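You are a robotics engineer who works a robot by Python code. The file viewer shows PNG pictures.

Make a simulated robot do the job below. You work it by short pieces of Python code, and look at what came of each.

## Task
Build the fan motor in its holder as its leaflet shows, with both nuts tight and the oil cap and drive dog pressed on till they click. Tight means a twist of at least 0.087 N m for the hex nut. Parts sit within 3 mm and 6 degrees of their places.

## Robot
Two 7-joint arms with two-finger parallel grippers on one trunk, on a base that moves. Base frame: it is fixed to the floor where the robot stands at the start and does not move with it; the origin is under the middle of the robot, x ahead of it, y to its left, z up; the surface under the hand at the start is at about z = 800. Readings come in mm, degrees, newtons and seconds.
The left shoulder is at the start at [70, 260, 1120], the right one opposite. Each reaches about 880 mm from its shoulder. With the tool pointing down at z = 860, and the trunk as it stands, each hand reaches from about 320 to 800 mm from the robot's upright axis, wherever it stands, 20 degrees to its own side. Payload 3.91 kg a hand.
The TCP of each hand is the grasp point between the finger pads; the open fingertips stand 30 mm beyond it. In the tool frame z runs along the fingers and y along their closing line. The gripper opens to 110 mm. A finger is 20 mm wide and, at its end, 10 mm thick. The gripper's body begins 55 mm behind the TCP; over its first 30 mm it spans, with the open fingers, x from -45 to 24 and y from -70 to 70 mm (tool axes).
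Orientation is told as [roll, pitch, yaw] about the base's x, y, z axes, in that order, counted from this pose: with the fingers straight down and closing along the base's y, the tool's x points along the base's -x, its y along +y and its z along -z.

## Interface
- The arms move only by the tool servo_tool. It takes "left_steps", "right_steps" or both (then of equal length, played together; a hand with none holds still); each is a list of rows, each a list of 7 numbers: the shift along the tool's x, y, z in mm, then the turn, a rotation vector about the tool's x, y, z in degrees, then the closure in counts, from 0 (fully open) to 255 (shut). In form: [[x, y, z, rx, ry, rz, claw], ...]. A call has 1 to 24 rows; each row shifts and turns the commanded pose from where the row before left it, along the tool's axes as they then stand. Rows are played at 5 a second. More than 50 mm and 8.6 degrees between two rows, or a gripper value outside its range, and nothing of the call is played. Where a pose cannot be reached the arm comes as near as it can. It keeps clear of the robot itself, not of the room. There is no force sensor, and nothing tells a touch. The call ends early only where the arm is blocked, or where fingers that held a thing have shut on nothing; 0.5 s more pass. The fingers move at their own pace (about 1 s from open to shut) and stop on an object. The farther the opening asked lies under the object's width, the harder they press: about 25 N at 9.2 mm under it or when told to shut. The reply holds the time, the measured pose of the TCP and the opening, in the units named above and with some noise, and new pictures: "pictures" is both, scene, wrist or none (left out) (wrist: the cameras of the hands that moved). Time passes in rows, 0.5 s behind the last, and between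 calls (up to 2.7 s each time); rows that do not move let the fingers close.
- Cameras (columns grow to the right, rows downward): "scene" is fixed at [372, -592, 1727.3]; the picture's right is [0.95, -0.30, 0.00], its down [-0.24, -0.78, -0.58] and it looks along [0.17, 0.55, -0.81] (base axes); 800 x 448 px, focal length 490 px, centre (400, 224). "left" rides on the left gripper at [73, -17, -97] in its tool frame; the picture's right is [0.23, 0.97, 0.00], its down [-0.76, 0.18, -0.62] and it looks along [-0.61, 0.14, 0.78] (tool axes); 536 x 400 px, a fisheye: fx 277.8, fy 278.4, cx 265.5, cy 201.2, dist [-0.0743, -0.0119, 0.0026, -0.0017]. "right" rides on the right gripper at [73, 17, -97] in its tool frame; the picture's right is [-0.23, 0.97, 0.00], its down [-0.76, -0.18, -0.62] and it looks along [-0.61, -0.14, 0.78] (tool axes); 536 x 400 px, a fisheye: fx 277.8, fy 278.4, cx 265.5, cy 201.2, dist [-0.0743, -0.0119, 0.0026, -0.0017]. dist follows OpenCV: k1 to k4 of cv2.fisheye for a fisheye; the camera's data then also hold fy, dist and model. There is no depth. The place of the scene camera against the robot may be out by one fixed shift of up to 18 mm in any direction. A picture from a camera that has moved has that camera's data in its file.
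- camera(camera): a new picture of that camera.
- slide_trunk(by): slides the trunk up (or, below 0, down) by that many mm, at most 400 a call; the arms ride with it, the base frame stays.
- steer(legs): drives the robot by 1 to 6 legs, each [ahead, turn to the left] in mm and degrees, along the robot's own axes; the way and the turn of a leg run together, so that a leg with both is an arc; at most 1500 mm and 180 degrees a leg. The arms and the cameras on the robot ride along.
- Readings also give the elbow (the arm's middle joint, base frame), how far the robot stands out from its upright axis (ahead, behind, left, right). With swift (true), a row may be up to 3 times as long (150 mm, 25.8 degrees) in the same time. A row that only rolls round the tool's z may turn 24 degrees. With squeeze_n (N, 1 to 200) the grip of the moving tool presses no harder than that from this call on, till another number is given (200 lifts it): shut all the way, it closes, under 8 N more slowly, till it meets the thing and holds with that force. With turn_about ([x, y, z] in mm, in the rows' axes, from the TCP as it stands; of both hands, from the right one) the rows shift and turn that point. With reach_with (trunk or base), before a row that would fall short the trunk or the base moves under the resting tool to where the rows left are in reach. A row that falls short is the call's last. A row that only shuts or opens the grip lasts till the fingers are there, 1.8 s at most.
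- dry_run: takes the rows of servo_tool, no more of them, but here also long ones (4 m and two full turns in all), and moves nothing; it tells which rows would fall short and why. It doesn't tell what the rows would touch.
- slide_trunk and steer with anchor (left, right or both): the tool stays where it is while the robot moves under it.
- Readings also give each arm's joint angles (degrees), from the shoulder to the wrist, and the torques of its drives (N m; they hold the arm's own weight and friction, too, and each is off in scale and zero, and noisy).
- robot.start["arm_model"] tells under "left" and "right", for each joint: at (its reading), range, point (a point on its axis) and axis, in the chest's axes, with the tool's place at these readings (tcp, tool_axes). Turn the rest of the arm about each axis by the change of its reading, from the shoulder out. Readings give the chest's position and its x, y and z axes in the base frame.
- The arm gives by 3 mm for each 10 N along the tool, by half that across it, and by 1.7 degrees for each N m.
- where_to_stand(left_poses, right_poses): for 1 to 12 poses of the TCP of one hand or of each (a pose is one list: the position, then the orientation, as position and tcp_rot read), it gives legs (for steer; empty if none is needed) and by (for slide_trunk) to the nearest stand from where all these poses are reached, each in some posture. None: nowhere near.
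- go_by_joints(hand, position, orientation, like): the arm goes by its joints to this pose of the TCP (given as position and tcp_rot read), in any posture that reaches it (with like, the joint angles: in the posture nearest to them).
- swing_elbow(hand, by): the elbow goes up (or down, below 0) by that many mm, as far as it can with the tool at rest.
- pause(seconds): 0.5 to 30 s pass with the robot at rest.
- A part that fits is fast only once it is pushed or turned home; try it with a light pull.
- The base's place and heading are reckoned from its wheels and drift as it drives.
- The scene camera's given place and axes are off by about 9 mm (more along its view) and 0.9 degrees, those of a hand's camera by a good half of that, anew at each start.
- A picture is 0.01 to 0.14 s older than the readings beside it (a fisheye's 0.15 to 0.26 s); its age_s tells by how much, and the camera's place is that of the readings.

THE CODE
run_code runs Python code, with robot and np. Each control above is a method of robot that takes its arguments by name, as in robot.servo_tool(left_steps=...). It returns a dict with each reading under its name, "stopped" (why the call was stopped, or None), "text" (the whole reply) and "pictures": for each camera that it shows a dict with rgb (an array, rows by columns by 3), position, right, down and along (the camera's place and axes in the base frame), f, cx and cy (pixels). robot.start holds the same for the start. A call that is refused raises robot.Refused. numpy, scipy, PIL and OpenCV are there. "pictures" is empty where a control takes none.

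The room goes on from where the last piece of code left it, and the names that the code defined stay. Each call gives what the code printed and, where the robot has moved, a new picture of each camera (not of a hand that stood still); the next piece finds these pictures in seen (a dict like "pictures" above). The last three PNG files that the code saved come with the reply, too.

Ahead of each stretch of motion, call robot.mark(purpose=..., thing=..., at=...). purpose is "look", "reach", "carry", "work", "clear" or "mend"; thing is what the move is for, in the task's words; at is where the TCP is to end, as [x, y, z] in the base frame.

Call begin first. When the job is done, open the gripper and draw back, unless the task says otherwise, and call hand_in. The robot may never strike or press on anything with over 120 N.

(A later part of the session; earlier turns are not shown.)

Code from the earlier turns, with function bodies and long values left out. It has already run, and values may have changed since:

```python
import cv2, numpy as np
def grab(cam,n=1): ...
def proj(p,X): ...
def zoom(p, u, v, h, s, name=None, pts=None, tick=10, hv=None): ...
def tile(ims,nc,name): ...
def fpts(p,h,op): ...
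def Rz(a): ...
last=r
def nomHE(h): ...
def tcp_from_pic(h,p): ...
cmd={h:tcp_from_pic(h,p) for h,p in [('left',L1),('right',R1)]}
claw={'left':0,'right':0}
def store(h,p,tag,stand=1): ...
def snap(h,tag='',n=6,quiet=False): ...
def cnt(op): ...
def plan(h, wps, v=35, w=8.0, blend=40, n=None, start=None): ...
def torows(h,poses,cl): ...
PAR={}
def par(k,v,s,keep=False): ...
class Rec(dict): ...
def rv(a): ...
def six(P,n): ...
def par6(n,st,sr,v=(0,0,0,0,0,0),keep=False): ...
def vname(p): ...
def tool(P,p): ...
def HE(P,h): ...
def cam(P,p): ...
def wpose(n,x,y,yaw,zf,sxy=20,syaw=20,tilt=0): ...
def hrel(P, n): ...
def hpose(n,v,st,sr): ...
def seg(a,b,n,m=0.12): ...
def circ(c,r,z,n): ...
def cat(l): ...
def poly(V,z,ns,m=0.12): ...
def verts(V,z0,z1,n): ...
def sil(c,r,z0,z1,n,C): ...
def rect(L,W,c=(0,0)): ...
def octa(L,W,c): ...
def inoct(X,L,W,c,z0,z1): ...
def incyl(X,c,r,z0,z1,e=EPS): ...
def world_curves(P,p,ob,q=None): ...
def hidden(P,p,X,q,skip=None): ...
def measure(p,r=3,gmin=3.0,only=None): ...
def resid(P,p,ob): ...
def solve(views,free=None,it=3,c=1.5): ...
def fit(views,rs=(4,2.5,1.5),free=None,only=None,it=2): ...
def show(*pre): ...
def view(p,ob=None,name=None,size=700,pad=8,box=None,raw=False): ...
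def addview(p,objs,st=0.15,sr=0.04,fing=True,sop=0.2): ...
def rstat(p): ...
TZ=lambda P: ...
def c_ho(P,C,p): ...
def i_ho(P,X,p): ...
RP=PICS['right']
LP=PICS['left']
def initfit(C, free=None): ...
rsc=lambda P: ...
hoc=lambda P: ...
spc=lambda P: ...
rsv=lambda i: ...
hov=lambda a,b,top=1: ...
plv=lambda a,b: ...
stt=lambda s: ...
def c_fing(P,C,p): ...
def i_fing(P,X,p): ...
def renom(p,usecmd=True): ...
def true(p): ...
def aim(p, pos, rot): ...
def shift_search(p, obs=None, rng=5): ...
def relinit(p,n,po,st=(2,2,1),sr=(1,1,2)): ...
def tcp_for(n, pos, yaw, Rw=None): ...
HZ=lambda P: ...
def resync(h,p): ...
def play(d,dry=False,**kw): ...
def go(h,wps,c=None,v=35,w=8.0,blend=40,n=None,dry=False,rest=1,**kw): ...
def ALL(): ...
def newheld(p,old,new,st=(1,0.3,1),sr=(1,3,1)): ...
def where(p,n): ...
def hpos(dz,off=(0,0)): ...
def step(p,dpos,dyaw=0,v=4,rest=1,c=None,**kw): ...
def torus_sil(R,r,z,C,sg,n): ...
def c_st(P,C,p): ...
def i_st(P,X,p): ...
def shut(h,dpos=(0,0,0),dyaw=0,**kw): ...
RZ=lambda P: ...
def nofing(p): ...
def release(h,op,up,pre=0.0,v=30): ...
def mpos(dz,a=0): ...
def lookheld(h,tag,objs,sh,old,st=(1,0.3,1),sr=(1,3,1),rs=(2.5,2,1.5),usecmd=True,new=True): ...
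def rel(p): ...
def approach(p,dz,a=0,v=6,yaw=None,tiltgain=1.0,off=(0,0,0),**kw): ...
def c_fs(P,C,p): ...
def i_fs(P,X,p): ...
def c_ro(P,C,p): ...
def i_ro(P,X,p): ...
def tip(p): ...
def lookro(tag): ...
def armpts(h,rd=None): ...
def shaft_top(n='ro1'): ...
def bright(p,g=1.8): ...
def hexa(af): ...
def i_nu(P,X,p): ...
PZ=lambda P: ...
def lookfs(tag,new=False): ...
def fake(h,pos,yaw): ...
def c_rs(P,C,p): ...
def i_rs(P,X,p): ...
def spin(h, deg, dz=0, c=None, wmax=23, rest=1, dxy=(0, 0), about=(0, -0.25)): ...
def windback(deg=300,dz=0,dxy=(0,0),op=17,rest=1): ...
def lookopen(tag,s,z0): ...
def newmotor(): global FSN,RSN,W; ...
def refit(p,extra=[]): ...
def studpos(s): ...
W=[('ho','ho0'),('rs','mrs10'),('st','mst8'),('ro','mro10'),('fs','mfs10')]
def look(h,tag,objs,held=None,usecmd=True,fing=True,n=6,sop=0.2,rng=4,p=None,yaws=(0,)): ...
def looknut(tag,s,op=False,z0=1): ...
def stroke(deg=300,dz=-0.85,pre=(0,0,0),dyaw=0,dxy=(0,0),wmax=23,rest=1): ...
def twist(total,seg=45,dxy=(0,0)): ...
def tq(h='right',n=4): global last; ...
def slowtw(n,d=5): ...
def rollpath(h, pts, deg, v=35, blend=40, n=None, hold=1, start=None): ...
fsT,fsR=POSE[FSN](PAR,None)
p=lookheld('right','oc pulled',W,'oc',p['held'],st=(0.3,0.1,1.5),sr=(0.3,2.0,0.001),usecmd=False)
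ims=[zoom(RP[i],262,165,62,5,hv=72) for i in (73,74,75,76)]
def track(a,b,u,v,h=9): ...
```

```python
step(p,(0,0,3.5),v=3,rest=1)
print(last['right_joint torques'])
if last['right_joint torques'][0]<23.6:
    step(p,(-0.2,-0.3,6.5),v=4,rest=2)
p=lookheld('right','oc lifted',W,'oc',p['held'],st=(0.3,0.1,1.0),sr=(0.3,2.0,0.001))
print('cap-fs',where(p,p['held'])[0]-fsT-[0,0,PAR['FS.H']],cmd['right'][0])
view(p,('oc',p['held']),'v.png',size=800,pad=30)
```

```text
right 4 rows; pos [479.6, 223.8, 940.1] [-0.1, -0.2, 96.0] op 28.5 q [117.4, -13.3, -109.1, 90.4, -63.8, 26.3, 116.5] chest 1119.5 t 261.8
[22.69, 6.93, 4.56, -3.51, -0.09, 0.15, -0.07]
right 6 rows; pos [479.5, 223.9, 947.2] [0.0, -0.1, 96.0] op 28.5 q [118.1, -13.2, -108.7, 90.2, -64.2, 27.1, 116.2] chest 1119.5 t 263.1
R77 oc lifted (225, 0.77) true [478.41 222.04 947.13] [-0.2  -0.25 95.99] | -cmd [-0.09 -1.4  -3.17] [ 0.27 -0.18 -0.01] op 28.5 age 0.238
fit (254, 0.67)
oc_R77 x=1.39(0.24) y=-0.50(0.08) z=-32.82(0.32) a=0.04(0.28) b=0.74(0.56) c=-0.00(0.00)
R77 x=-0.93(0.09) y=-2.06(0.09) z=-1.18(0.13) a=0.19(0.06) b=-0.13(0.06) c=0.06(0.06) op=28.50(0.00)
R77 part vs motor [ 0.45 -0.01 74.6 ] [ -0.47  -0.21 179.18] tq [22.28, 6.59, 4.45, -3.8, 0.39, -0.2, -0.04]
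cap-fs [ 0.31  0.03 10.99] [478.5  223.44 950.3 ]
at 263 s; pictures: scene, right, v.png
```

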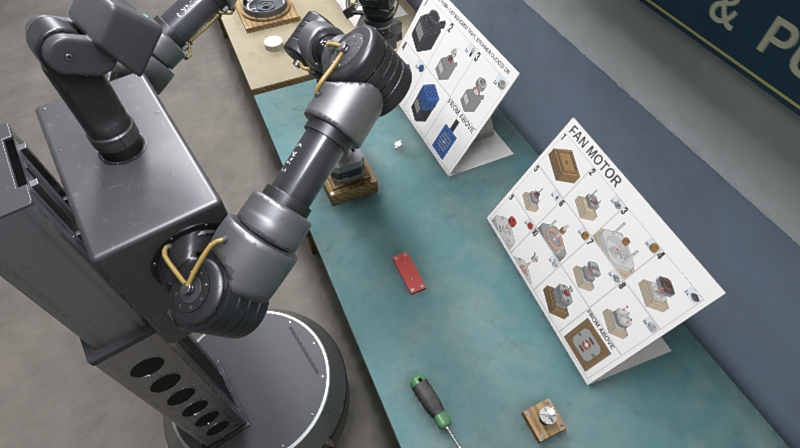

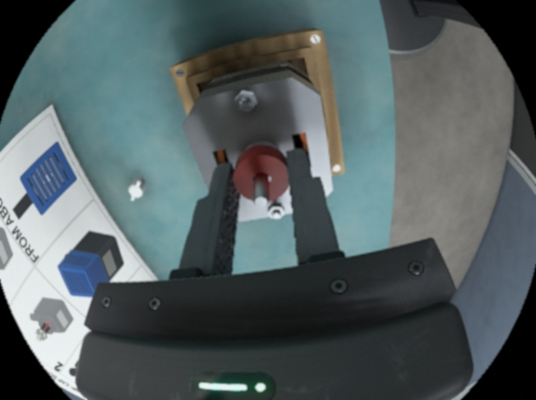

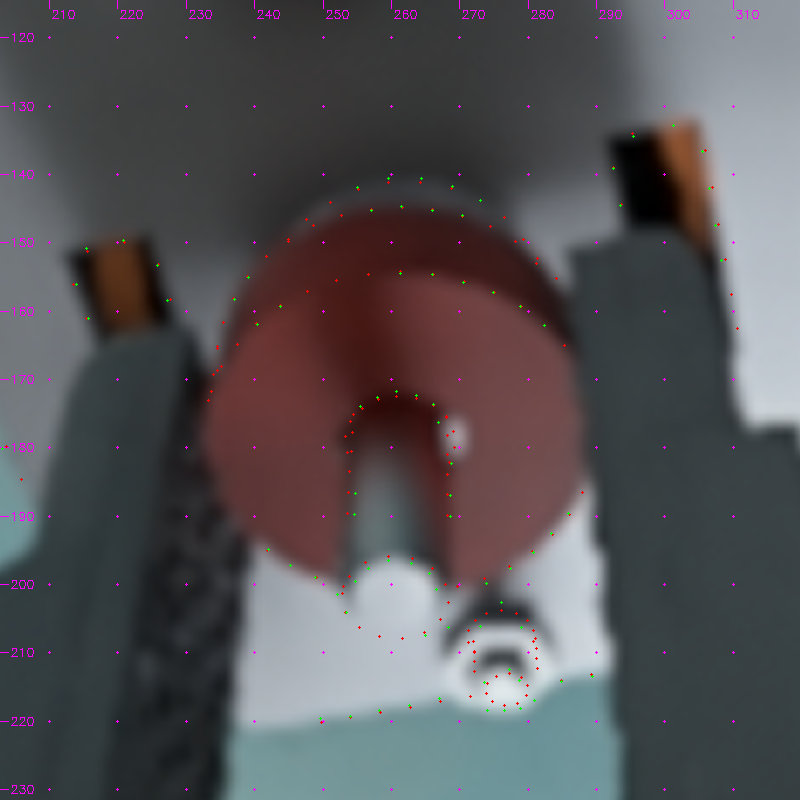

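```python
step(p,(-0.2,0,-12.2),v=4,rest=1)
p=lookheld('right','oc set',W,'oc',p['held'],st=(0.3,0.1,1.0),sr=(0.3,2.0,0.001))
print('cap-fs',where(p,p['held'])[0]-fsT-[0,0,PAR['FS.H']],cmd['right'][0])
c0=cmd['right']; up=(c0[0]+[0,1.0,13.5],c0[1])
ps=[c0]+plan('right',[up],v=7)+[up]
play({'right':(ps,cnt(36))})
NC=[0]
def lookcap(tag,z0=0,usecmd=True):
    NC[0]+=1; n='ocW%d'%NC[0]
    wpose(n,fsT[0],fsT[1],0,lambda P,n=n:fsT[2]+P['FS.H']+P[n+'.z'],sxy=0.5,syaw=0.001); par(n+'.z',z0,2)
    p=look('right',tag,W,held=('oc',n),fing=False,usecmd=usecmd)
    fit([p],(2,1.5),free=lambda k:k.startswith((n+'.',)),only=[n]); show(n)
    print('tcp-fs',true(p)[0]-fsT-[0,0,PAR['FS.H']],'tq',last['right_joint torques']); p['cap']=n; return p
p=lookcap('oc free')
view(p,('oc',p['cap']),'v.png',size=800,pad=30)
```

```text
right 7 rows; pos [479.6, 224.3, 935.4] [-0.1, -0.2, 96.0] op 28.5 q [116.8, -13.3, -109.2, 90.5, -63.8, 25.6, 116.5] chest 1119.5 t 264.7
R78 oc set (231, 0.83) true [478.29 222.65 936.59] [-0.32 -0.34 96.08] | -cmd [-0.01 -0.79 -1.51] [ 0.38 -0.28  0.08] op 28.5 age 0.223
fit (268, 0.72)
oc_R78 x=1.30(0.23) y=-0.50(0.07) z=-32.80(0.32) a=0.02(0.27) b=0.88(0.49) c=-0.00(0.00)
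R78 x=-0.92(0.06) y=-1.78(0.07) z=-0.16(0.12) a=0.16(0.05) b=-0.17(0.05) c=0.04(0.06) op=28.50(0.00)
R78 part vs motor [ 0.4   0.58 64.15] [ -0.5   -0.36 179.25] tq [21.45, 5.79, 3.99, -2.47, -0.05, 0.15, -0.02]
cap-fs [0.26 0.62 0.54] [478.3  223.44 938.1 ]
right 6 rows; pos [479.0, 225.2, 949.2] [-0.1, -0.2, 96.0] op 35.6 q [118.1, -13.1, -108.2, 90.1, -64.6, 27.1, 116.1] chest 1119.5 t 266.3
R79 oc free (228, 0.73) true [477.84 222.75 948.26] [-0.33 -0.3  96.01] | -cmd [-0.46 -1.69 -3.33] [ 0.33 -0.29  0.01] op 35.6 age 0.209
fit (273, 0.68)
ocW1 x=478.80(0.07) y=224.47(0.24) c=-0.00(0.00) z=-0.31(0.39)
tcp-fs [-0.71 -0.84 44.98] tq [22.48, 6.16, 4.47, -4.04, 0.38, -0.17, -0.08]
at 266 s; pictures: scene, right, v.png
```

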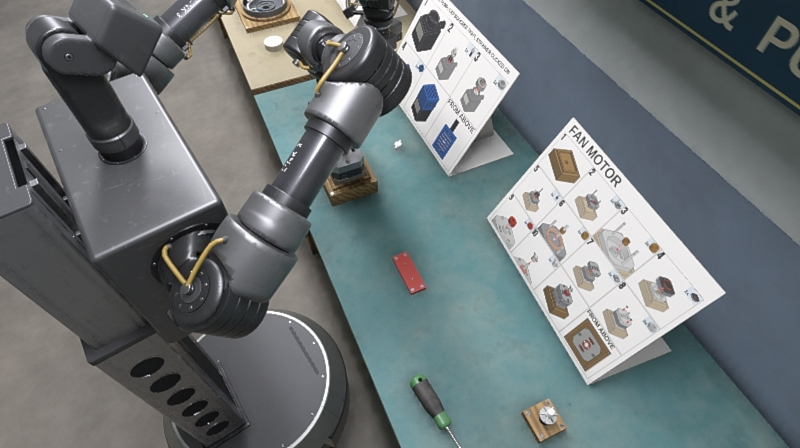

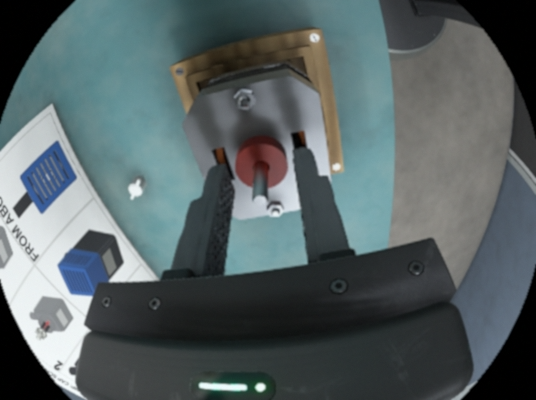

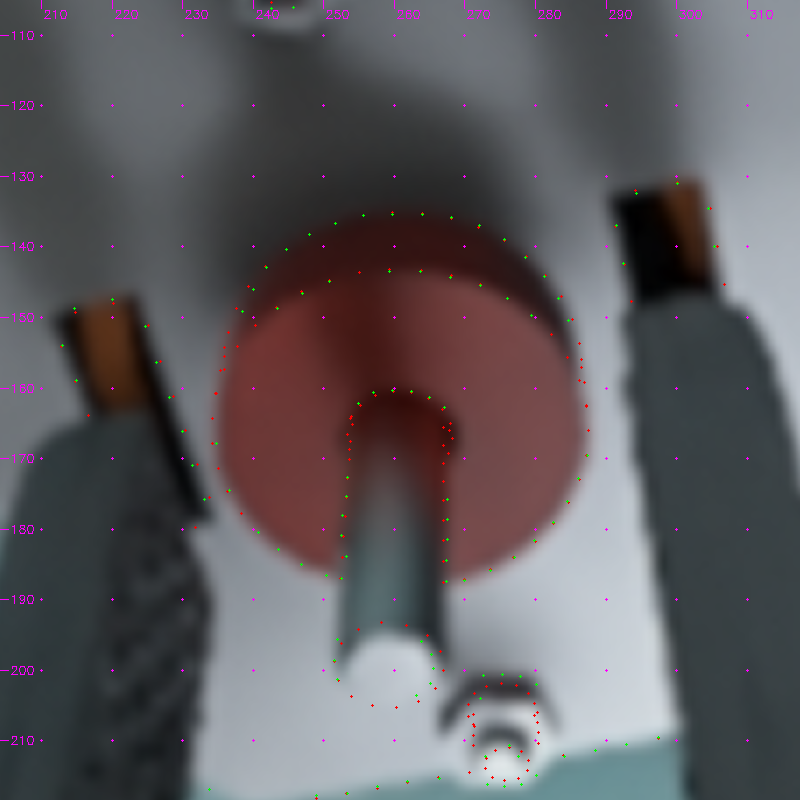

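```python
c0=cmd['right']; dn=(c0[0]+[0.3,-0.5,-17],c0[1])
ps=[c0]+plan('right',[dn],v=3)+[dn]*2
play({'right':(ps,cnt(15))})
p=lookcap('oc top press',usecmd=False)
view(p,('oc',p['cap']),'v.png',size=800,pad=30)
```

```text
right 11 rows; pos [478.5, 223.6, 944.4] [-0.3, -0.4, 96.0] op 14.1 q [117.3, -13.0, -108.4, 90.2, -64.5, 26.0, 116.1] chest 1120.2 t 269.3
R80 oc top press (225, 0.69) true [478.01 222.27 944.56] [-0.59 -0.67 95.95] | -cmd [-0.59 -1.67  9.96] [ 0.73 -0.51 -0.05] op 14.1 age 0.212
fit (249, 0.69)
ocW2 x=478.66(0.18) y=223.95(0.40) c=-0.00(0.00) z=0.04(0.79)
tcp-fs [-0.54 -1.32 41.27] tq [9.74, 0.72, -1.45, 1.05, 0.48, 0.24, 0.0]
at 269 s; pictures: scene, right, v.png
```

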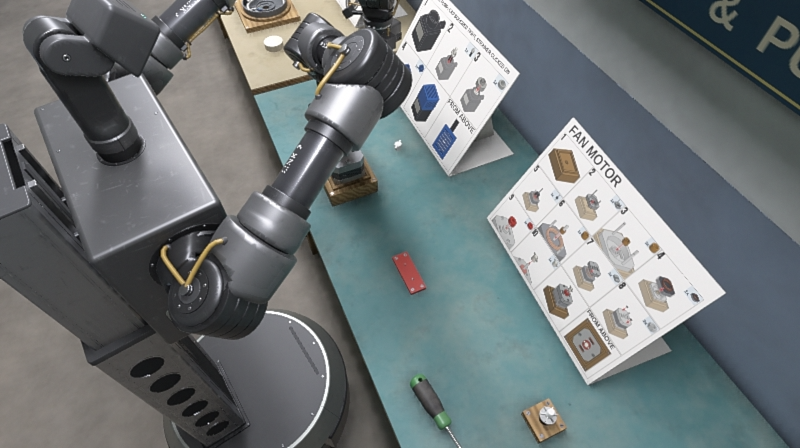

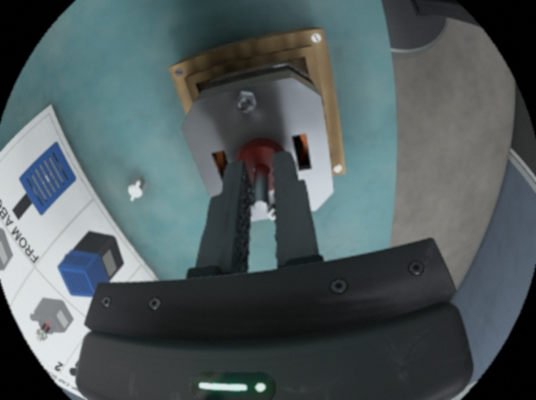

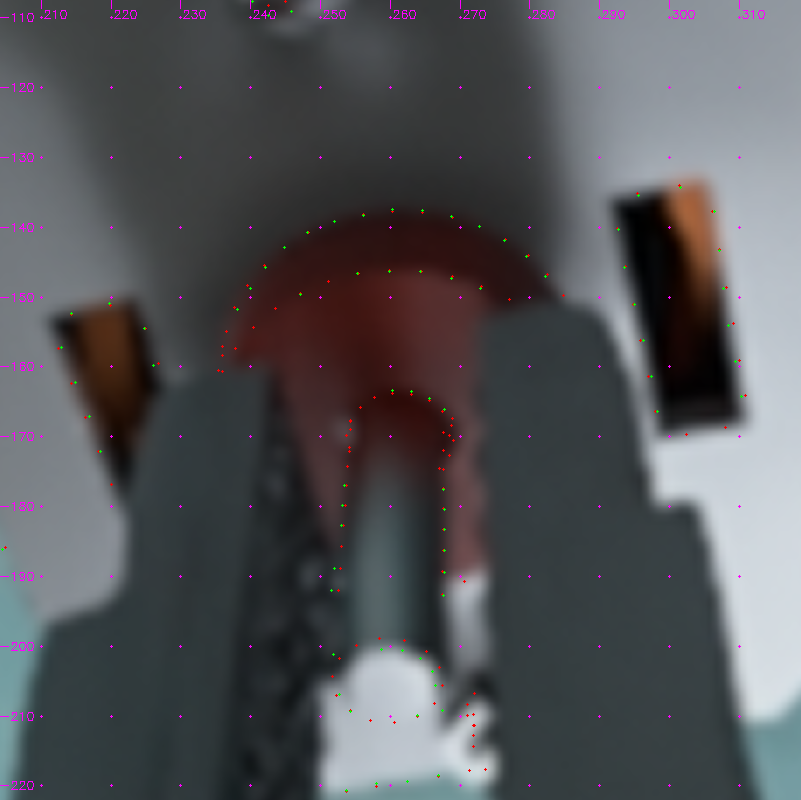

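```python
c0=cmd['right']; up=(c0[0]+[0,1.2,15],c0[1]); dn=(up[0]+[0.2,0.3,-9.3],c0[1])
p1=plan('right',[up],v=6); p2=plan('right',[dn],v=5,start=up)
play({'right':(p1+[up,up]+p2+[dn]*2,[claw['right']]*(len(p1)+1)+[cnt(36)])})
p=lookcap('oc regrip')
view(p,('oc',p['cap']),'v.png',size=800,pad=30)
```

```text
right 13 rows; pos [478.9, 225.3, 938.2] [0.0, -0.1, 96.0] op 35.3 q [116.6, -13.5, -108.6, 89.7, -64.8, 25.8, 115.9] chest 1120.8 t 272.2
R81 oc regrip (221, 0.77) true [478.19 224.25 937.77] [-0.23 -0.21 96.02] | -cmd [-0.61 -1.19 -2.53] [ 0.23 -0.21  0.02] op 35.3 age 0.215
fit (254, 0.71)
ocW3 x=478.91(0.07) y=224.68(0.23) c=-0.00(0.00) z=-1.23(0.35)
tcp-fs [-0.36  0.66 34.48] tq [22.63, 6.1, 4.69, -3.41, 0.38, -0.23, -0.01]
at 272 s; pictures: scene, right, v.png
```

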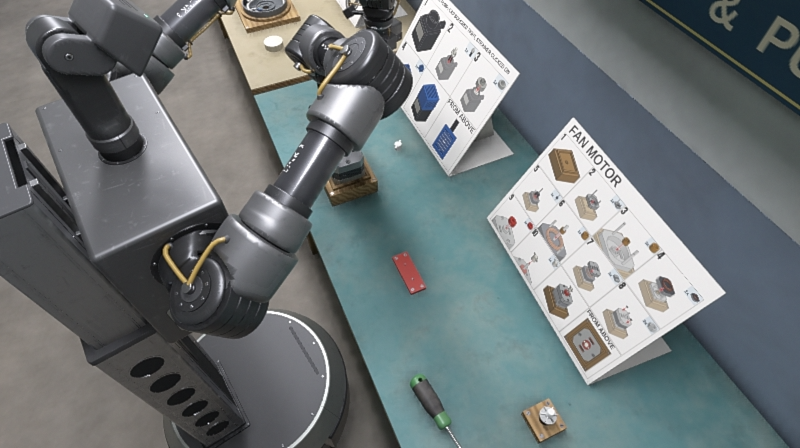

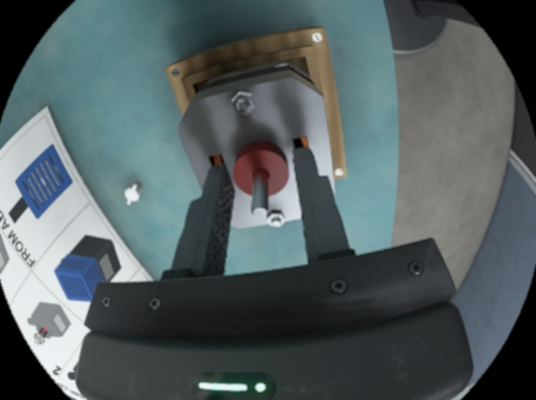

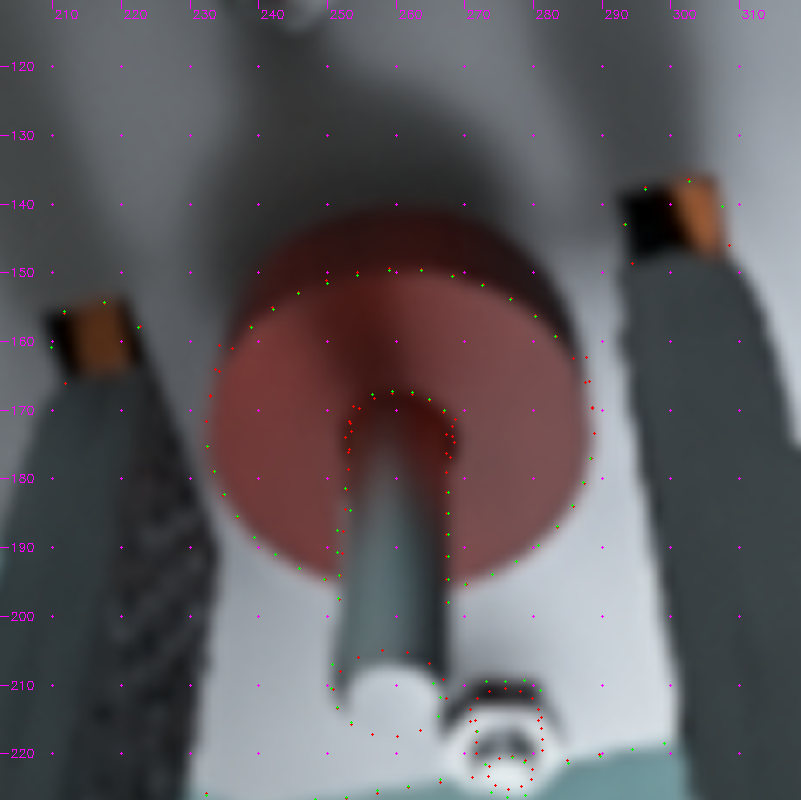

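```python
shut('right')
m0=tq('right',1)
pa=lookcap('oc gripped2',z0=-0.5)
step(pa,(0,0,2.2),v=2,rest=2)
pb=lookcap('oc pull2',z0=-0.5)
def trk(a,b):
    for nm,(u,v) in dict(nut2=(276,218),nut1=(243,104),screwR=(339,172),shaft=(259,209),capedge=(272,153),capbot=(246,191)).items():
        print(nm,track(a,b,u,v,6).tolist(),end='; ')
    print()
trk(RP[81],pa); trk(pa,pb)
tile([zoom(q,262,165,62,5,hv=72) for q in (pa,pb)],2,'v.png')
```

```text
right 1 rows; pos [479.1, 225.5, 938.3] [0.0, -0.1, 96.0] op 28.3 q [116.6, -13.6, -108.6, 89.6, -64.8, 25.9, 115.8] chest 1120.8 t 272.8
j7 [-0.04] mean [21.91  5.75  4.63 -3.48  0.43 -0.16 -0.04 28.7 ]
R82 oc gripped2 (230, 0.58) true [478.28 224.35 937.98] [-0.27 -0.24 96.05] | -cmd [-0.52 -1.09 -2.31] [ 0.27 -0.24  0.05] op 28.7 age 0.227
fit (256, 0.61)
ocW4 x=478.85(0.10) y=224.43(0.28) c=-0.00(0.00) z=-0.87(0.42)
tcp-fs [-0.27  0.76 34.7 ] tq [21.91, 5.75, 4.63, -3.48, 0.43, -0.16, -0.04]
right 5 rows; pos [479.1, 225.4, 938.3] [0.0, -0.2, 96.0] op 28.7 q [116.6, -13.4, -108.5, 89.9, -64.8, 25.7, 116.0] chest 1120.8 t 274.4
R83 oc pull2 (234, 0.55) true [478.33 224.3  938.04] [-0.24 -0.32 96.05] | -cmd [-0.47 -1.14 -4.45] [ 0.34 -0.21  0.05] op 28.7 age 0.218
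fit (273, 0.55)
ocW5 x=478.86(0.09) y=224.35(0.24) c=-0.00(0.00) z=-0.71(0.38)
tcp-fs [-0.22  0.71 34.76] tq [24.32, 7.25, 5.44, -4.13, -0.04, -0.01, -0.05]
nut2 [0.12, -0.38, 0.97]; nut1 [0.38, -0.12, 0.94]; screwR [0.25, -0.25, 0.95]; shaft [0.25, -0.5, 1.0]; capedge [0.38, -0.5, 1.0]; capbot [1.0, 0.0, 0.99]; 
nut2 [0.12, -0.12, 1.0]; nut1 [0.0, 0.12, 0.98]; screwR [0.0, -0.25, 0.97]; shaft [0.0, 0.0, 1.0]; capedge [0.0, 0.0, 1.0]; capbot [0.0, 0.0, 1.0];
at 274 s; pictures: scene, right, v.png
```

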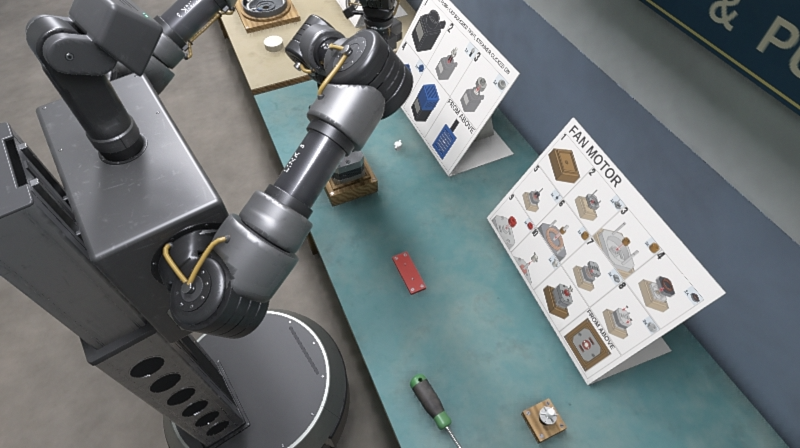

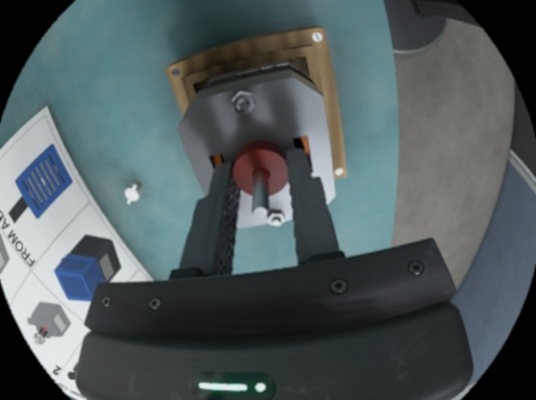

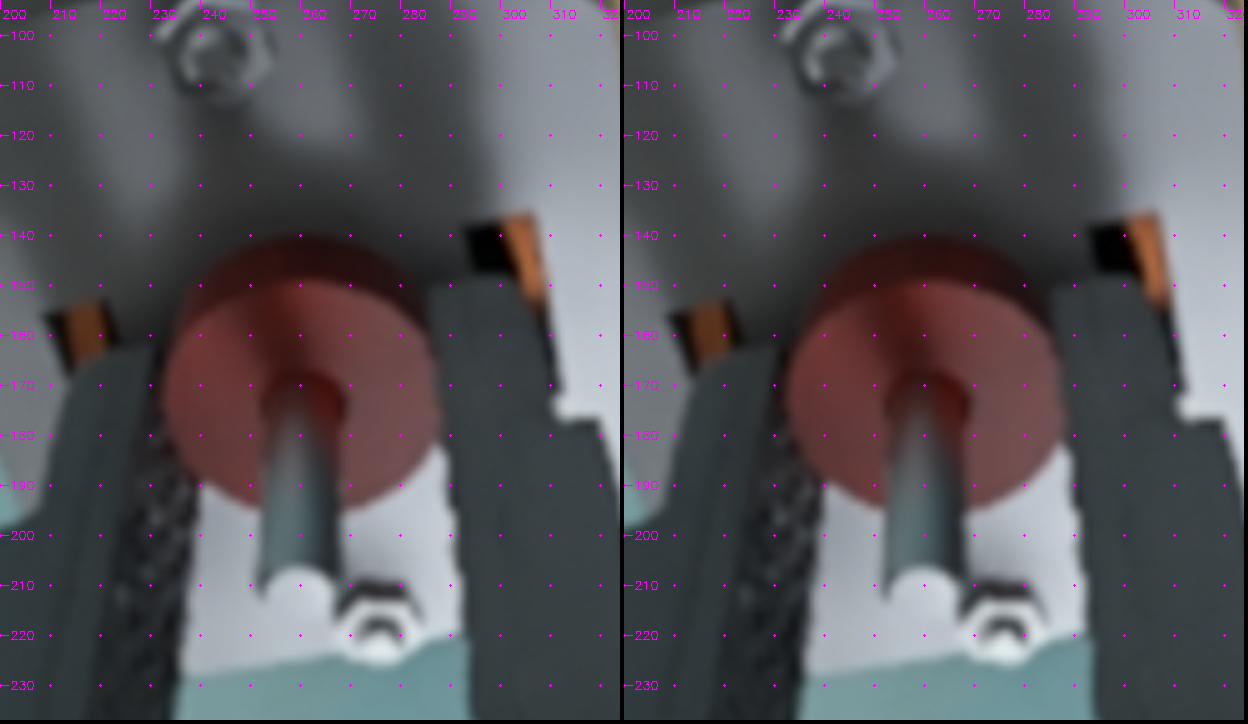

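```python
step(pb,(0,0,0.9),v=2,rest=2)
pc=lookcap('oc pull3',z0=-0.5)
trk(pa,pc)
m=tq('right',2)
```

```text
right 3 rows; pos [478.2, 225.9, 940.6] [0.0, -0.2, 96.0] op 28.7 q [116.9, -13.3, -108.3, 89.8, -64.9, 26.1, 115.9] chest 1120.9 t 275.1
R84 oc pull3 (231, 0.72) true [478.21 223.88 941.32] [-0.3  -0.32 96.09] | -cmd [-0.59 -1.56 -2.07] [ 0.35 -0.27  0.09] op 28.7 age 0.219
fit (254, 0.68)
ocW6 x=478.67(0.16) y=223.89(0.33) c=-0.00(0.00) z=2.37(0.55)
tcp-fs [-0.34  0.29 38.04] tq [21.45, 6.06, 4.48, -3.53, 0.18, -0.05, -0.03]
nut2 [0.0, -3.12, 0.98]; nut1 [0.25, -1.38, 0.78]; screwR [-1.0, -2.0, 0.95]; shaft [0.12, -4.12, 0.99]; capedge [-0.12, 0.0, 1.0]; capbot [0.0, 0.0, 1.0]; 
j7 [ 0.   -0.04] mean [21.83  6.07  4.4  -3.27  0.17 -0.03 -0.02 28.7 ]
at 276 s; pictures: scene
```

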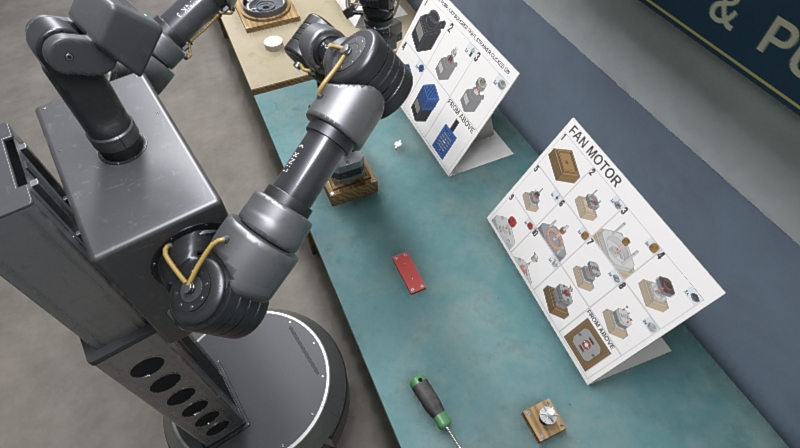

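```python
c0=cmd['right']; up=(c0[0]+[-0.2,-0.4,10],c0[1]); dn=(np.array([c0[0][0]-0.3,c0[0][1]-1.0,940.3-8.0]),c0[1])
p1=plan('right',[up],v=5); p2=plan('right',[dn],v=3.5,start=up)
play({'right':(p1+[up]+p2+[dn],255)})
print(last['right_joint torques'])
step(pc,(0,0.4,5.5),v=3,rest=2)
pa=lookcap('oc pressed3',z0=-0.5,usecmd=False)
trk(RP[82],pa)
tile([zoom(q,262,165,62,5,hv=72) for q in (RP[82],pa)],2,'v.png')
```

```text
right 16 rows; pos [479.4, 225.8, 938.5] [-0.4, -0.5, 96.0] op 28.5 q [116.8, -13.4, -109.1, 90.2, -63.8, 25.4, 116.4] chest 1120.9 t 279.4
[13.62, 3.34, 0.51, -0.08, -0.02, 0.47, 0.04]
right 6 rows; pos [479.4, 225.9, 938.5] [-0.3, -0.4, 96.0] op 28.6 q [116.8, -13.4, -109.0, 90.3, -63.9, 25.4, 116.4] chest 1120.7 t 280.7
R85 oc pressed3 (230, 0.64) true [478.18 224.1  937.52] [-0.5  -0.5  96.14] | -cmd [-0.32 -0.74 -0.28] [ 0.55 -0.45  0.13] op 28.6 age 0.225
fit (256, 0.66)
ocW7 x=478.86(0.09) y=224.56(0.28) c=0.00(0.00) z=-0.92(0.42)
tcp-fs [-0.38  0.51 34.24] tq [19.0, 5.69, 3.08, -1.98, -0.18, 0.46, -0.03]
nut2 [0.0, 0.38, 0.96]; nut1 [0.25, 0.62, 0.88]; screwR [0.25, 0.0, 0.97]; shaft [-0.25, 1.25, 1.0]; capedge [0.0, 0.88, 1.0]; capbot [-0.12, 0.62, 1.0];
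at 281 s; pictures: scene, right, v.png
```

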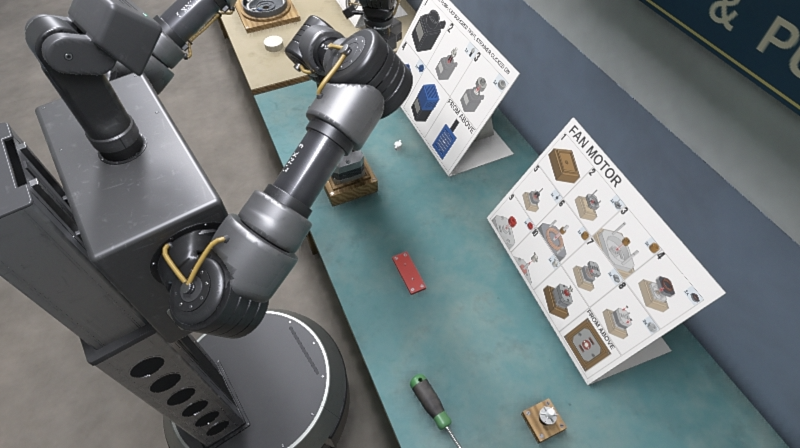

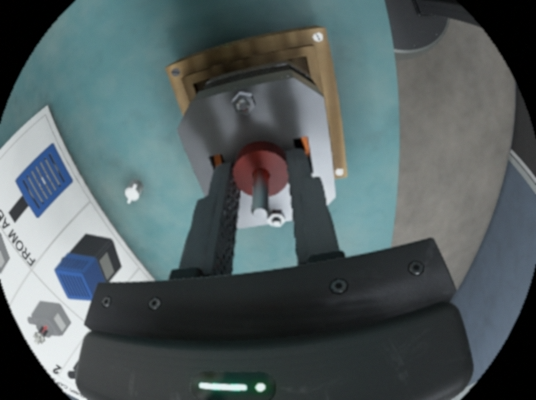

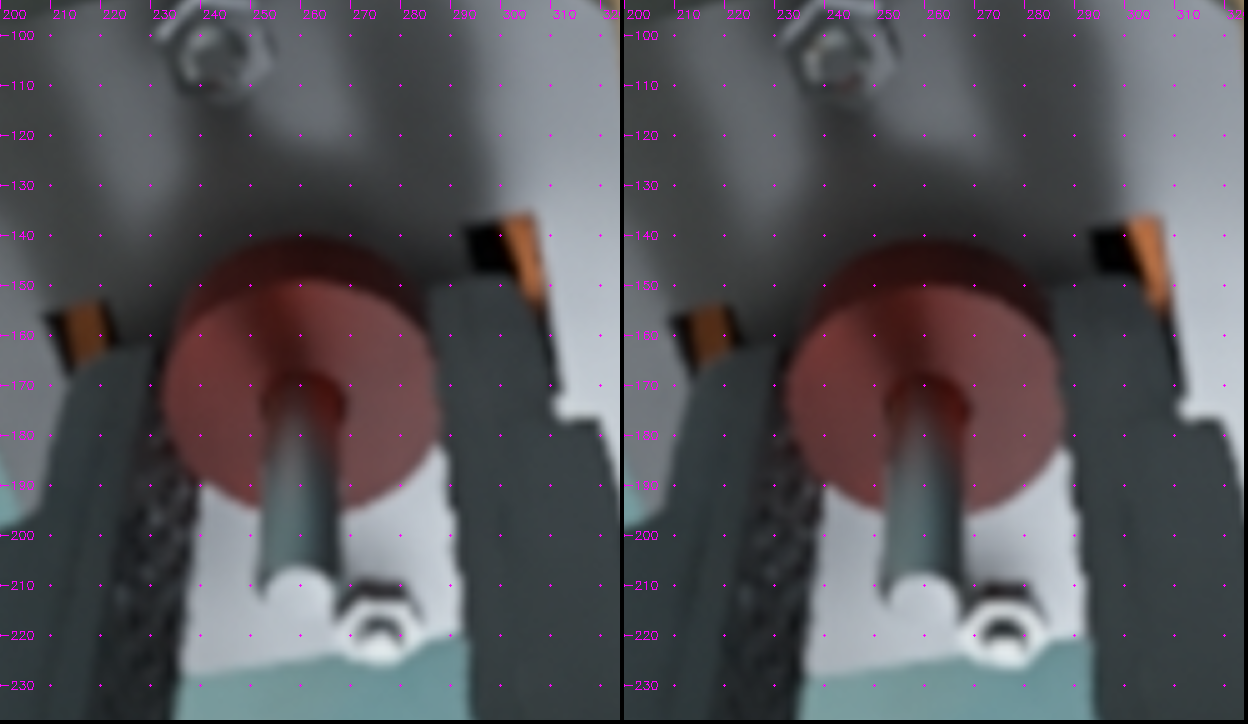

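```python
step(pa,(0,0.3,3.2),v=1.5,rest=1)
j=last['right_joint torques']; print(j)
dz=float(np.clip((23.55-j[0])/1.1,0.0,1.3)); print(dz)
step(pa,(0,0,dz),v=1,rest=2)
pb=lookcap('oc pull4',z0=-0.5,usecmd=False)
trk(pa,pb)
```

```text
right 6 rows; pos [479.5, 226.0, 938.5] [-0.2, -0.3, 96.1] op 28.6 q [116.8, -13.5, -109.0, 90.2, -64.0, 25.6, 116.3] chest 1120.7 t 282.0
[22.35, 6.97, 4.81, -3.89, -0.1, 0.19, -0.02]
1.0909090909090902
right 5 rows; pos [479.2, 225.3, 940.7] [-0.2, -0.2, 95.9] op 28.6 q [117.1, -13.4, -108.8, 90.0, -64.3, 26.2, 116.2] chest 1120.8 t 283.1
R86 oc pull4 (234, 0.59) true [478.34 223.86 940.58] [-0.35 -0.3  95.99] | -cmd [-0.16 -1.28 -1.51] [ 0.33 -0.32 -0.01] op 28.6 age 0.228
fit (271, 0.57)
ocW8 x=478.95(0.10) y=224.03(0.27) c=0.00(0.00) z=2.22(0.41)
tcp-fs [-0.21  0.27 37.3 ] tq [21.69, 5.73, 4.29, -3.6, 0.14, -0.04, -0.06]
nut2 [0.25, -2.75, 0.92]; nut1 [0.75, -1.38, 0.83]; screwR [-1.0, -1.38, 0.99]; shaft [0.88, -4.25, 0.99]; capedge [0.25, 0.0, 1.0]; capbot [0.0, 0.0, 0.99];
at 283 s; pictures: scene, right
```

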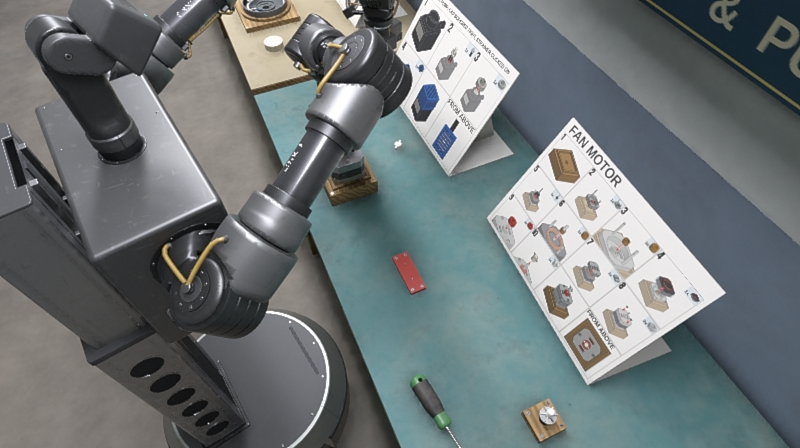

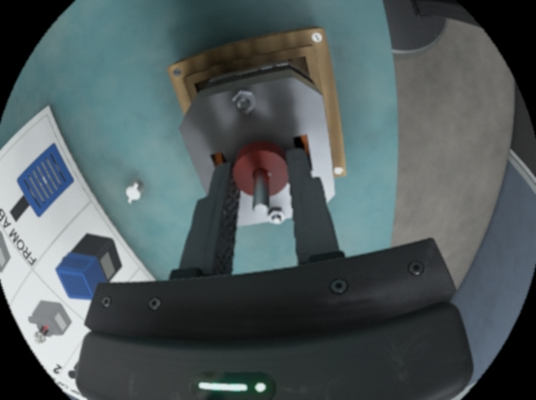

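```python
c0=cmd['right']; print(c0[0])
up=(c0[0]+[0,-0.6,11],c0[1]); dn=(np.array([c0[0][0],c0[0][1]-0.6,942.5]),c0[1])
p1=plan('right',[up],v=5); p2=plan('right',[dn],v=4,start=up)
play({'right':(p1+[up]+p2+[dn]*2,255)})
ref=RP[85]
def gap(q):
    s=track(ref,q,259,210,6); c=track(ref,q,272,154,6); n=track(ref,q,276,219,6)
    return 'above home: by shaft %.2f by nut %.2f slip %.2f'%(-(s[1]/1.45-c[1]/0.95),-(n[1]/0.95-c[1]/0.95),c[1]/0.95)
LOG=[]
def rec():
    q=grab('right',4); LOG.append((cmd['right'][0][2],last,q)); print('  cmd z %.1f'%cmd['right'][0][2],'read',last['right_position'],last['right_joint torques'],gap(q))
rec()
for k in range(4):
    c0=cmd['right']; a=(c0[0]+[0,0,-1.2],c0[1]); play({'right':([a,a],255)}); rec()
```

```text
[478.5  225.14 942.09]
right 13 rows; pos [479.1, 225.3, 940.2] [-0.2, -0.3, 96.0] op 28.6 q [116.9, -13.3, -108.6, 90.1, -64.5, 25.9, 116.1] chest 1120.7 t 285.8
  cmd z 942.5 read [479.1, 225.3, 940.2] [21.07, 5.8, 4.0, -2.93, -0.1, 0.22, -0.08] above home: by shaft 2.41 by nut 2.51 slip 0.00
right 2 rows; pos [477.5, 225.5, 938.0] [-0.1, -0.2, 96.0] op 28.6 q [116.8, -13.3, -108.6, 90.1, -64.5, 25.8, 116.1] chest 1120.7 t 286.3
  cmd z 941.3 read [477.5, 225.5, 938.0] [21.21, 5.77, 3.77, -2.8, -0.09, 0.11, 0.0] above home: by shaft 2.20 by nut 2.24 slip -0.13
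right 2 rows; pos [479.3, 225.1, 938.9] [-0.2, -0.2, 96.0] op 28.6 q [116.7, -13.4, -108.6, 90.1, -64.5, 25.7, 116.1] chest 1120.8 t 286.8
  cmd z 940.1 read [479.3, 225.1, 938.9] [20.17, 5.37, 3.59, -2.63, -0.09, 0.09, -0.02] above home: by shaft 0.91 by nut 0.93 slip -0.13
right 2 rows; pos [479.3, 225.1, 938.8] [-0.2, -0.2, 96.0] op 28.6 q [116.7, -13.4, -108.7, 90.1, -64.5, 25.6, 116.2] chest 1120.8 t 287.3
  cmd z 938.9 read [479.3, 225.1, 938.8] [18.81, 5.02, 3.0, -2.25, -0.01, 0.12, -0.02] above home: by shaft 0.39 by nut 0.40 slip -0.13
right 2 rows; pos [479.2, 225.1, 938.8] [-0.3, -0.3, 96.0] op 28.6 q [116.6, -13.4, -108.7, 90.1, -64.5, 25.6, 116.1] chest 1120.8 t 287.8
  cmd z 937.7 read [479.2, 225.1, 938.8] [18.0, 4.46, 2.56, -2.08, -0.01, 0.16, -0.03] above home: by shaft 0.30 by nut 0.40 slip -0.13
at 288 s; pictures: scene
```

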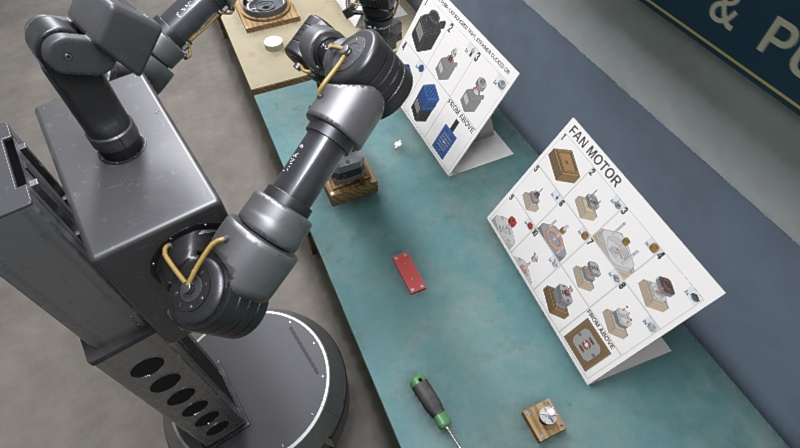

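```python
last=robot.pause(seconds=0.5); rec()
for k in range(3):
    c0=cmd['right']; a=(c0[0]+[0,-0.2,-2.0],c0[1]); play({'right':([a,a,a],255)}); rec()
```

```text
cmd z 937.7 read [479.2, 225.1, 938.8] [18.64, 4.62, 2.58, -1.9, -0.02, 0.26, -0.07] above home: by shaft 0.22 by nut 0.27 slip -0.13
right 3 rows; pos [479.2, 225.1, 938.7] [-0.3, -0.3, 95.9] op 28.6 q [116.6, -13.4, -108.6, 90.1, -64.5, 25.5, 116.1] chest 1120.8 t 289.0
  cmd z 935.7 read [479.2, 225.1, 938.7] [18.08, 4.55, 2.28, -1.7, 0.06, 0.21, -0.05] above home: by shaft 0.14 by nut 0.27 slip -0.13
right 3 rows; pos [479.1, 226.0, 937.6] [-0.3, -0.4, 95.9] op 28.6 q [116.5, -13.3, -108.7, 90.1, -64.4, 25.2, 116.2] chest 1120.8 t 289.7
  cmd z 933.7 read [479.1, 226.0, 937.6] [16.24, 3.7, 1.21, -0.34, -0.26, 0.58, 0.03] above home: by shaft -0.30 by nut -0.25 slip -0.13
right 3 rows; pos [479.0, 226.0, 937.4] [-0.4, -0.5, 95.9] op 28.6 q [116.4, -13.3, -108.7, 90.1, -64.4, 25.1, 116.2] chest 1119.3 t 290.4
  cmd z 931.7 read [479.0, 226.0, 937.4] [13.73, 3.2, 0.21, 0.28, -0.12, 0.56, 0.02] above home: by shaft -0.55 by nut -0.25 slip -0.13
at 290 s; pictures: scene
```

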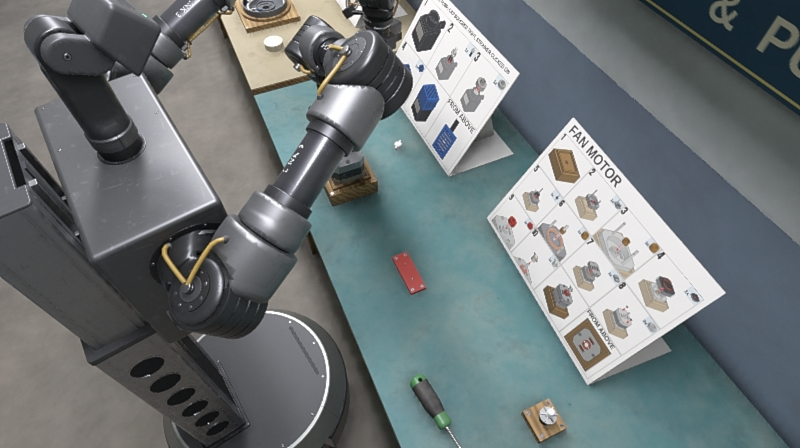

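```python
step(pa,(0,0.9,6.3),v=3,rest=2); rec()
q=LOG[-1][2]; n=track(ref,q,276,219,6); tz=937.52-n[1]/0.95; print('true z',tz)
step(pa,(0,0.4,tz+3.5-cmd['right'][0][2]),v=1.5,rest=2); rec()
```

```text
right 7 rows; pos [479.1, 226.0, 937.4] [-0.3, -0.3, 95.9] op 28.6 q [116.5, -13.4, -108.6, 90.1, -64.6, 25.3, 116.1] chest 1120.4 t 291.9
  cmd z 938.0 read [479.1, 226.0, 937.4] [19.2, 5.24, 3.09, -2.5, -0.03, 0.22, -0.03] above home: by shaft -0.22 by nut -0.14 slip 0.13
true z 937.2568421052631
right 6 rows; pos [479.2, 226.1, 937.4] [-0.2, -0.3, 95.9] op 28.6 q [116.5, -13.4, -108.5, 90.1, -64.7, 25.3, 116.1] chest 1120.4 t 293.2
  cmd z 940.8 read [479.2, 226.1, 937.4] [22.61, 6.91, 4.78, -3.78, -0.14, 0.16, -0.03] above home: by shaft -0.17 by nut -0.40 slip 0.00
at 293 s; pictures: scene
```

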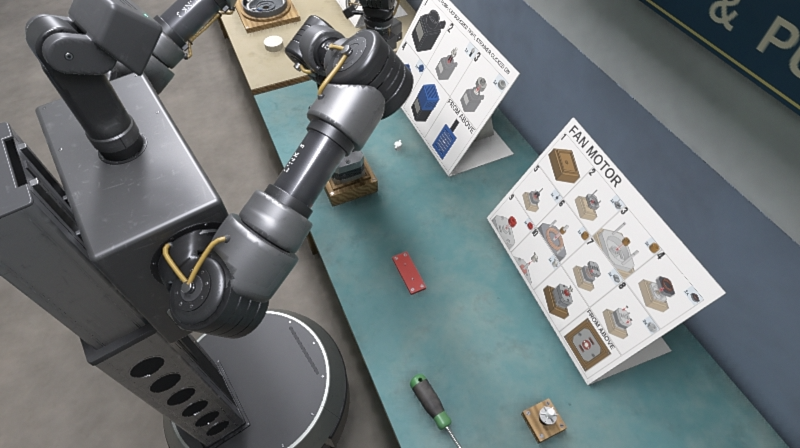

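```python
c0=cmd['right']; park=np.array([520.,20.,1010.])
robot.mark(purpose='clear',thing='oil cap',at=park.tolist())
a=(c0[0]+[0,0,-0.8],c0[1])
play({'right':([a,a],[255,cnt(38)])})
last=robot.pause(seconds=0.5)
pf=lookcap('oc released',z0=-0.5)
ps=plan('right',[(a[0]+[0,0,68],a[1]),(park,[0,0,100])],v=28,blend=22)
play({'right':(ps+[ps[-1]]*2,cnt(38))})
pr=snap('right','right parked',6)
sc=grab('scene',6)
tile([view(pf,('oc',pf['cap']),None,size=600,pad=30),zoom(sc,365,160,45,8,hv=37)],2,'v.png')
dg=np.array([637.4,293.5,808])
ims=[]
for q in [RP[58],RP[62],RP[65],RP[70],RP[74],RP[81]]+LP[-6:]:
    u,v=proj(cam(PAR,q) if vname(q)+'.x' in PAR else q,dg[None])[0]
    if 20<u<516 and 20<v<380: ims.append(zoom(q,int(u),int(v),20,7)); print(vname(q),q['tag'],int(u),int(v))
tile(ims,6,'w.png')
```

```text
right 2 rows; pos [479.3, 224.6, 936.9] [-0.2, -0.3, 95.9] op 37.5 q [116.4, -13.3, -108.5, 90.2, -64.7, 25.2, 116.2] chest 1120.5 t 293.9
R87 oc released (224, 0.72) true [478.38 223.33 937.11] [-0.34 -0.33 96.07] | -cmd [-0.11 -1.9  -2.84] [ 0.37 -0.3   0.06] op 37.5 age 0.217
fit (254, 0.68)
ocW9 x=479.01(0.08) y=224.53(0.26) c=-0.00(0.00) z=-0.91(0.38)
tcp-fs [-0.17 -0.26 33.83] tq [22.06, 5.53, 4.64, -3.79, 0.39, -0.22, -0.01]
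right 14 rows; pos [519.5, 18.7, 1007.8] [0.1, -0.1, 99.8] op 37.5 q [126.5, 18.9, -107.2, 121.5, -67.5, 26.8, 110.0] chest 1119.4 t 297.3
R88 right parked tcp [ 520.42   20.24 1006.96] [-0.03 -0.12 99.82] | err [ 0.42  0.24 -3.04] [ 0.12 -0.01 -0.18] op 37.5
R58 nut2 open 341 225
R62 nut2 open3 337 227
R65 nut2 twisted 110 152
R70 oc over shaft 148 168
R74 oc pressed 133 191
R81 oc regrip 132 190
L28 fs down 444 121
L29 fs seated 444 120
L30 fs placed 414 97
L31 parked 194 187
L32 side nut1 194 187
L33 side 193 187
at 297 s; pictures: scene, right, v.png, w.png
```

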